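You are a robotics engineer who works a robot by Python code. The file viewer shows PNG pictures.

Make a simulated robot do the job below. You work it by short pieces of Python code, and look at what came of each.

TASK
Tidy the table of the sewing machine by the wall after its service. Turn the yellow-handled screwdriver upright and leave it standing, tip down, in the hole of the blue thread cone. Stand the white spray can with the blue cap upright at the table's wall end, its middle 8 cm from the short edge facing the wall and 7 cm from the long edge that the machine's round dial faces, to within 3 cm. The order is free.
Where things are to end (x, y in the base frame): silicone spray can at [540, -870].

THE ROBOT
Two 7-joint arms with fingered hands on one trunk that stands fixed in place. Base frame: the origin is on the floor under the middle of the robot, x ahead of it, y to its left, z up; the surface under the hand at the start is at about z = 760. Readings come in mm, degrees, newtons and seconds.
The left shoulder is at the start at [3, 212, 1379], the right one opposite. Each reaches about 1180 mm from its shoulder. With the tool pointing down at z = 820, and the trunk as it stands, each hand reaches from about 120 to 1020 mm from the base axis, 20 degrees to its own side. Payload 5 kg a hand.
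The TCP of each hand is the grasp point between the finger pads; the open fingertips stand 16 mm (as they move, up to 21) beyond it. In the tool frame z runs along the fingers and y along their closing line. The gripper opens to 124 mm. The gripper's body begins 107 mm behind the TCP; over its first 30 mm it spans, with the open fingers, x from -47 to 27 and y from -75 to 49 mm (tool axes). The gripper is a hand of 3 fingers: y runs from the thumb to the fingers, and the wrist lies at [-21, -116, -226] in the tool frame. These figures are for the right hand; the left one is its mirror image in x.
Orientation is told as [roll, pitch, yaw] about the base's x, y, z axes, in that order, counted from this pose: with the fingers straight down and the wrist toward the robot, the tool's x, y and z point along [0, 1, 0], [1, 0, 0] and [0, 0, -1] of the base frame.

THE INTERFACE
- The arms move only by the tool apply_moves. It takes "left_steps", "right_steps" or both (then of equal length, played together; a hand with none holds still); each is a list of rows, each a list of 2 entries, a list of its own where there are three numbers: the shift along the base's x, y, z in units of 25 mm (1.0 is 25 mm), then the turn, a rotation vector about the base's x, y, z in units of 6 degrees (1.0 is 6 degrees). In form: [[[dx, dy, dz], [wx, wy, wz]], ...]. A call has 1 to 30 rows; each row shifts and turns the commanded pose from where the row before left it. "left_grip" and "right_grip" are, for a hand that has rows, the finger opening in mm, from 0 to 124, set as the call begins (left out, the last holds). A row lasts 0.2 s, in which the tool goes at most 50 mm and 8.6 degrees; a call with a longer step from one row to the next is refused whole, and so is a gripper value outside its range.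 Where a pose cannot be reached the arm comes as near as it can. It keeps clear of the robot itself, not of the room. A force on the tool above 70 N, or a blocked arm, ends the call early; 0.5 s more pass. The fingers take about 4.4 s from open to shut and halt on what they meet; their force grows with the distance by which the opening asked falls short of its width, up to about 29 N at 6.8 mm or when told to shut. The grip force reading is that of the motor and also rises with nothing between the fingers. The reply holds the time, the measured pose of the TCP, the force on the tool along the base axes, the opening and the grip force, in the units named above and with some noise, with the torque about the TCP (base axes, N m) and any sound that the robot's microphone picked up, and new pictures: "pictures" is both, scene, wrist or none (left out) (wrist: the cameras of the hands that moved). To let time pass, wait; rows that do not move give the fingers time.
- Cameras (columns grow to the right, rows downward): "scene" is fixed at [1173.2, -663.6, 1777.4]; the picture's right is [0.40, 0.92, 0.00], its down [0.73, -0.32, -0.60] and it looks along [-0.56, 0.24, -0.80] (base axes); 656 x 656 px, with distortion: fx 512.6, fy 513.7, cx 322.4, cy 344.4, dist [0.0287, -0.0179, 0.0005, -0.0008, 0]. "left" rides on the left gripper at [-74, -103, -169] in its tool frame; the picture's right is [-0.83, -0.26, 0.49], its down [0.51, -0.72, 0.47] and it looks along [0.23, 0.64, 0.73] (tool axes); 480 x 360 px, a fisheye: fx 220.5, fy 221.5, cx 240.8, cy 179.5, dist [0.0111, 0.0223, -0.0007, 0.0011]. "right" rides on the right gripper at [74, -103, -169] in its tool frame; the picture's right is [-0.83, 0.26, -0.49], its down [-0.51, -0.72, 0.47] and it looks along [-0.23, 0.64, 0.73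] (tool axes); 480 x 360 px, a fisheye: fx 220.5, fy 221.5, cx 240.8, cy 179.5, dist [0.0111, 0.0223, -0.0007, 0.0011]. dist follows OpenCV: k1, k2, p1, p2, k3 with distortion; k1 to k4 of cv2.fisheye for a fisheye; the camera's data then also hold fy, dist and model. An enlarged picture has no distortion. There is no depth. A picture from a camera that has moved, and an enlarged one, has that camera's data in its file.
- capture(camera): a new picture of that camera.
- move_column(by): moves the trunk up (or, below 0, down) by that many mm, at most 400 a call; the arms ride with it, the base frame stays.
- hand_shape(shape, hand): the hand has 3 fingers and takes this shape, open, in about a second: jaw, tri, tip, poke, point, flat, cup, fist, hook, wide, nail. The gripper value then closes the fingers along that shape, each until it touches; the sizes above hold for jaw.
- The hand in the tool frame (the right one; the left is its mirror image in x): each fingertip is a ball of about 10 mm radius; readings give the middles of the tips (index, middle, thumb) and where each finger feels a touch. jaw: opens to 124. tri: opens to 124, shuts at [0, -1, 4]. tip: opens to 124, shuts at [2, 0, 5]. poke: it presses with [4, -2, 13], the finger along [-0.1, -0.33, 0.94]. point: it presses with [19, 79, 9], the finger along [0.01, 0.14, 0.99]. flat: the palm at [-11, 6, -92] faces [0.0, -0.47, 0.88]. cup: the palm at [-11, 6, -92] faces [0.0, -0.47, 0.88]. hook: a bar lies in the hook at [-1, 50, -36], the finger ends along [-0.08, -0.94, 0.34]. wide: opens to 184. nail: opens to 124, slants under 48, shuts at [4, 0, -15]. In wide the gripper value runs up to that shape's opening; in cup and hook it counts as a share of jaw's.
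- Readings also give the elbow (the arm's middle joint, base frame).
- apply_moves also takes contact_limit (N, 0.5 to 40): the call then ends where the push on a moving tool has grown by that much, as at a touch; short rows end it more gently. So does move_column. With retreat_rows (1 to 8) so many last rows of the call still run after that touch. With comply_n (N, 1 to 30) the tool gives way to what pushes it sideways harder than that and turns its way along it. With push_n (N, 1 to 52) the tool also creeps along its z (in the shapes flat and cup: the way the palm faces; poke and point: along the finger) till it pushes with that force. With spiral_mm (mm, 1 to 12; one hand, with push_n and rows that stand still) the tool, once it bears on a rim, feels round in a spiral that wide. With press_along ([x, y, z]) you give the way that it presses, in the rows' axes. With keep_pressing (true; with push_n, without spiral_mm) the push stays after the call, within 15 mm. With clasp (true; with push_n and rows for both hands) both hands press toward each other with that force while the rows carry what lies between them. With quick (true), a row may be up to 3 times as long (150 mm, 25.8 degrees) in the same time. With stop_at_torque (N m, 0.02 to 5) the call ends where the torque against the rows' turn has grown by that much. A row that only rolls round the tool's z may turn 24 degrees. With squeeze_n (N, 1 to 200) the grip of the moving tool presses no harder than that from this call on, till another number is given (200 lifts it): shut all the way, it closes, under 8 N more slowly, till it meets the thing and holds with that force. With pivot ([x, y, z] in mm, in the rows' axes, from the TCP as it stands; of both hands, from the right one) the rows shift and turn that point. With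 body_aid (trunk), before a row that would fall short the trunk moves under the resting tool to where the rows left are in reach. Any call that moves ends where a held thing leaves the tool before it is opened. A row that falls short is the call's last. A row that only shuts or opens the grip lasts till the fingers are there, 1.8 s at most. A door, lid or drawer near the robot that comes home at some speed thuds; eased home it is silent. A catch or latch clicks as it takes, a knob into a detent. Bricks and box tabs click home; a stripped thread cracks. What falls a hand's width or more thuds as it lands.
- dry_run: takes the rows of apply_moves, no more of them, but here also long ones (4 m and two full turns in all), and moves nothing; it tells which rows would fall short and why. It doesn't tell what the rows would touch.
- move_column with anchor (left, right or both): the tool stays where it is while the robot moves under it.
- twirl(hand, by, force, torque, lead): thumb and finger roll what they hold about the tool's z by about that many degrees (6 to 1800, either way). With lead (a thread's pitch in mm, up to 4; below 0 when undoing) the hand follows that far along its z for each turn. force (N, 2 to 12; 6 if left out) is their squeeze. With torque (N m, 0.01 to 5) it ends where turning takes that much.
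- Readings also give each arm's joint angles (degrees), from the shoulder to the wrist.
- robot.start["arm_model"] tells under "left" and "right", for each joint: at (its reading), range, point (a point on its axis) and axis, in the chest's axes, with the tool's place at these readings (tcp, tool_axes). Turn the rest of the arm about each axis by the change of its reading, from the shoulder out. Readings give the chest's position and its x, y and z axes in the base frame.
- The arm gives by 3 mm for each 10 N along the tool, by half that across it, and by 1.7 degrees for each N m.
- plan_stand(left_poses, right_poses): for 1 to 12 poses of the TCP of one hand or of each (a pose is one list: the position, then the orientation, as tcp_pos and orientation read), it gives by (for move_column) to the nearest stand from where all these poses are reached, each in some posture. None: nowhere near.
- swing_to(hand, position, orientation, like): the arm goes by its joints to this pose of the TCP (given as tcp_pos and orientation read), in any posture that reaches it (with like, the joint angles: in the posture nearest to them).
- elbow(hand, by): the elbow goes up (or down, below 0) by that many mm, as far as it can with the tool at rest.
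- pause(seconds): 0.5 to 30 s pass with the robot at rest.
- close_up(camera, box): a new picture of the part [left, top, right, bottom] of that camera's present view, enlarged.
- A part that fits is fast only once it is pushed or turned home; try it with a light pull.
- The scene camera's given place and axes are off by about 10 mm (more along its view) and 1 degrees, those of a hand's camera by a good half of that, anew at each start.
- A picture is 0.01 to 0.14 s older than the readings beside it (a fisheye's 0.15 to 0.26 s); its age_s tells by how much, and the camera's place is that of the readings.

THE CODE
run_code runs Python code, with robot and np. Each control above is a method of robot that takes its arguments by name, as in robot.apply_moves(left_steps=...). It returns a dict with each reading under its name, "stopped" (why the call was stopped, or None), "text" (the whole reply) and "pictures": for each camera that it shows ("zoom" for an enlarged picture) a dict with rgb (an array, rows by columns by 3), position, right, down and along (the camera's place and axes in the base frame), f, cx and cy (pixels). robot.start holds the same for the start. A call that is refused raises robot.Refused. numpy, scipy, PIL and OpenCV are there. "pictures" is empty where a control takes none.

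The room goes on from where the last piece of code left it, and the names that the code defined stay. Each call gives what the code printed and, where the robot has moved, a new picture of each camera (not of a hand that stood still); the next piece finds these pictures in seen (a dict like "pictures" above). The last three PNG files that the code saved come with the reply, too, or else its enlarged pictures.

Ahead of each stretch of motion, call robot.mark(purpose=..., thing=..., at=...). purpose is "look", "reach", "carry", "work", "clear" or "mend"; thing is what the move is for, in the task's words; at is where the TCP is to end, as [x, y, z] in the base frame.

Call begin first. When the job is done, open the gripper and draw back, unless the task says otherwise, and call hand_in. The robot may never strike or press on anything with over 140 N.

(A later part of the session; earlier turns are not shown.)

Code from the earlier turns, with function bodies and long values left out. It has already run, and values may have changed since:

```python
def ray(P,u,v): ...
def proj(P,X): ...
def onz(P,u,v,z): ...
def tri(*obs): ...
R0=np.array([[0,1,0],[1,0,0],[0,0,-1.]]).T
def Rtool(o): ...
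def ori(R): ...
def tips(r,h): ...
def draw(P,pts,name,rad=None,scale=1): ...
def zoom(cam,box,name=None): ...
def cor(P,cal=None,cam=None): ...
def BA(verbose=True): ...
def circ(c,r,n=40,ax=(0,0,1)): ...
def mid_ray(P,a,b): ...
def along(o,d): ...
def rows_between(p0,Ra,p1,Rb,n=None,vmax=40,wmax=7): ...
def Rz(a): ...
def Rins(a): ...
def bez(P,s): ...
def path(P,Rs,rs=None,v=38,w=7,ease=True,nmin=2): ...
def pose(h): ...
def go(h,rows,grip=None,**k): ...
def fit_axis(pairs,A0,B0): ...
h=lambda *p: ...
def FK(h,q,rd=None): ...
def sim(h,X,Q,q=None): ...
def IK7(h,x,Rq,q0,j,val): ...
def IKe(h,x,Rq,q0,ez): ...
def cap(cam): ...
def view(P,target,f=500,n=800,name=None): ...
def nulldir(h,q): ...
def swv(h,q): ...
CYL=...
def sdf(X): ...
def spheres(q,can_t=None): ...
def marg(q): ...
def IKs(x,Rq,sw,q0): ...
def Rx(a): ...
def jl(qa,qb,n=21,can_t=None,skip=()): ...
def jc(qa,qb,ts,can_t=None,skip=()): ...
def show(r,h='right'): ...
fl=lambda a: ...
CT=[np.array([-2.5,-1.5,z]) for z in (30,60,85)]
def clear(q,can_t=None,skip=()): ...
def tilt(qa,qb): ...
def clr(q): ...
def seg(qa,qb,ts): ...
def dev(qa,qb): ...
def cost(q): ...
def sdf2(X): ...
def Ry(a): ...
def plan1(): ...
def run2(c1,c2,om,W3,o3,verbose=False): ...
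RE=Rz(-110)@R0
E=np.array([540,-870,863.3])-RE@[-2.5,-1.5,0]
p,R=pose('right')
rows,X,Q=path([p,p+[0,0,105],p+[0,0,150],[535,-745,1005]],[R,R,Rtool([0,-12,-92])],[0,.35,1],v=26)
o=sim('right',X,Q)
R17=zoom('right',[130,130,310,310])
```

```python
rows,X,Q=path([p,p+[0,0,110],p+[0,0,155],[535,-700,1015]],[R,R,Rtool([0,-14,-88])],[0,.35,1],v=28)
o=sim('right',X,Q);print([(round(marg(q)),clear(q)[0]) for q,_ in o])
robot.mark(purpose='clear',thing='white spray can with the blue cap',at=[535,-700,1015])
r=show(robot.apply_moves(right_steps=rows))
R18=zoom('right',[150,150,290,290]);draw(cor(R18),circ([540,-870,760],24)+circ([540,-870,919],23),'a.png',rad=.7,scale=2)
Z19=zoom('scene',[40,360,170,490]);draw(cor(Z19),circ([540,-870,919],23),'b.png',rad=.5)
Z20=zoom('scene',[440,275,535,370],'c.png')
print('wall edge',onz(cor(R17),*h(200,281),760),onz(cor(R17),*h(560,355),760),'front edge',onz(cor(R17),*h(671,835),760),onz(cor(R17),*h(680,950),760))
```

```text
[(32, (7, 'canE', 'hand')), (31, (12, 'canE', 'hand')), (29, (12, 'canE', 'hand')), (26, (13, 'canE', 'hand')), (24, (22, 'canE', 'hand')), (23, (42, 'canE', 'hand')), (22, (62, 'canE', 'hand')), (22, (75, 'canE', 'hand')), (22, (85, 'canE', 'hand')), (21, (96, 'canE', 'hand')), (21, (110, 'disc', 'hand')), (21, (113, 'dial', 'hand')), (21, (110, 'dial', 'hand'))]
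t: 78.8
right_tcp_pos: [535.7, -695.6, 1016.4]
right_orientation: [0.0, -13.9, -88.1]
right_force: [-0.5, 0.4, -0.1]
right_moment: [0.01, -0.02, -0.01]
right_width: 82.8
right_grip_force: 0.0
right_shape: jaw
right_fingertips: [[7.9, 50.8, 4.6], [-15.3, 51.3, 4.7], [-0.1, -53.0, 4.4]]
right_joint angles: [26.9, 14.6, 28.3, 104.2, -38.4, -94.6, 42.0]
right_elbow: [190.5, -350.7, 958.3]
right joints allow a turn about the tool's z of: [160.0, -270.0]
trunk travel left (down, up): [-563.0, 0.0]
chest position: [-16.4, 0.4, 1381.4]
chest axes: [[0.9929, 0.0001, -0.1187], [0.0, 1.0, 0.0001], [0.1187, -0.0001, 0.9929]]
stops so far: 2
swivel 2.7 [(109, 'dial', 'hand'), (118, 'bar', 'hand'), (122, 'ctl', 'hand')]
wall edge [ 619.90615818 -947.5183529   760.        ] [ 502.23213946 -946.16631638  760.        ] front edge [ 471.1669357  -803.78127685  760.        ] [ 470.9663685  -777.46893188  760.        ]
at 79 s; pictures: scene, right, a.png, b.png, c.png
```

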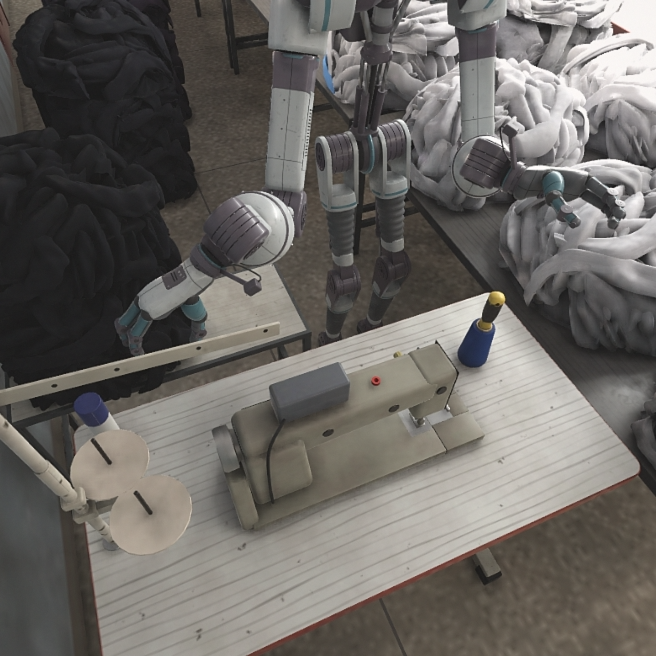

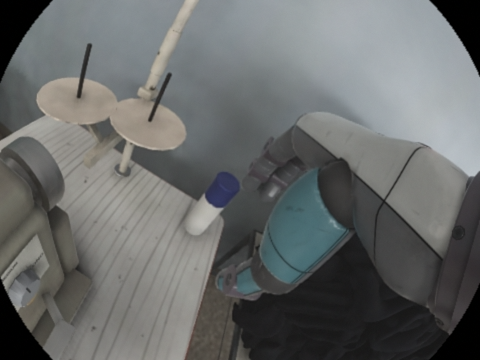

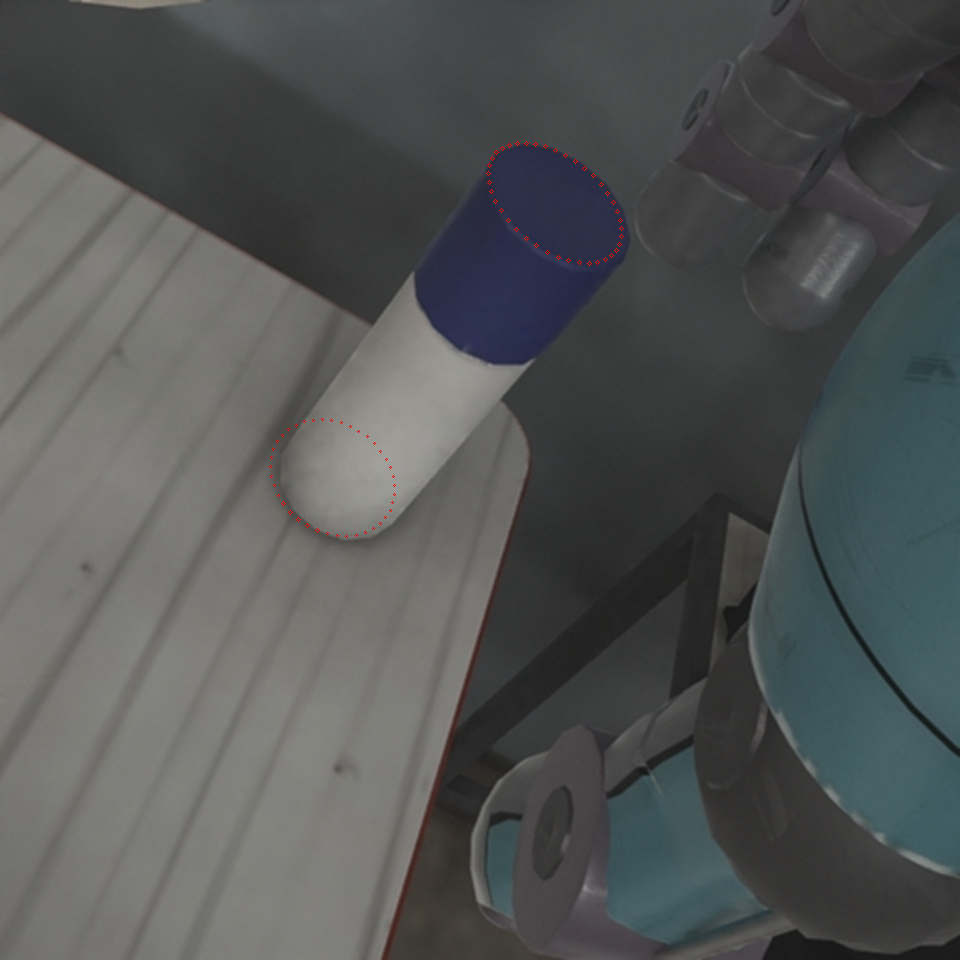

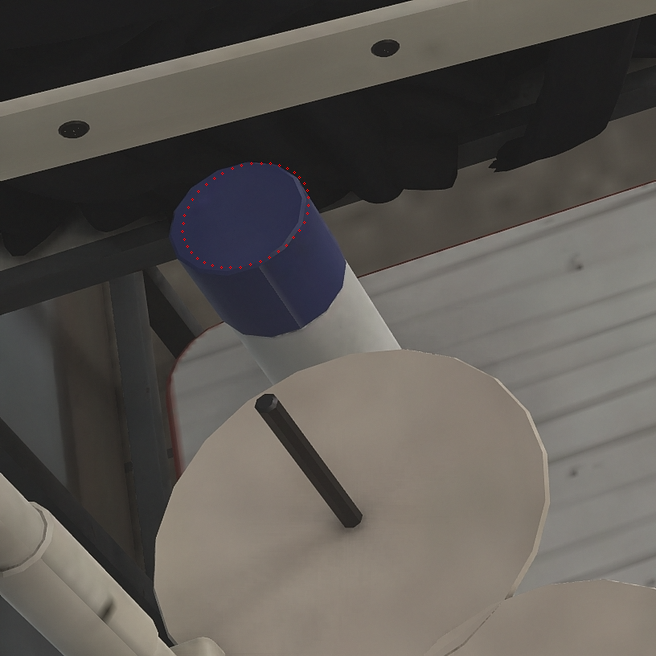

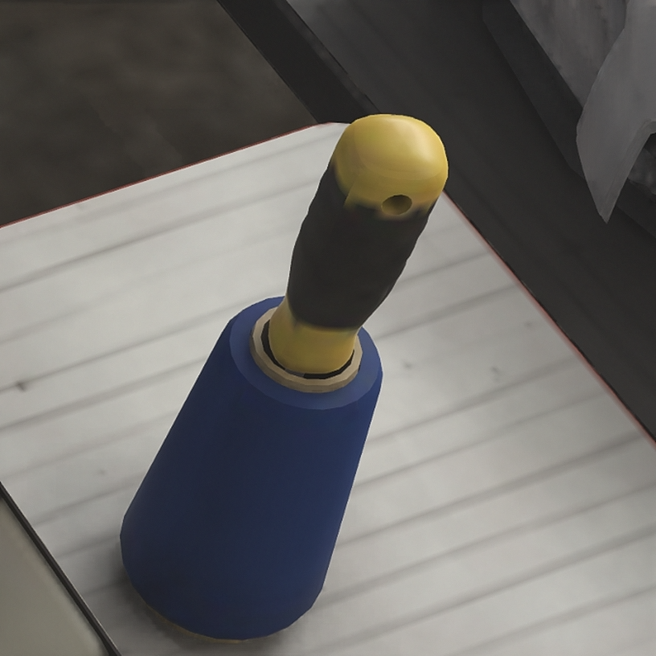

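Request:
hand_in()

```text
Handed in.
```

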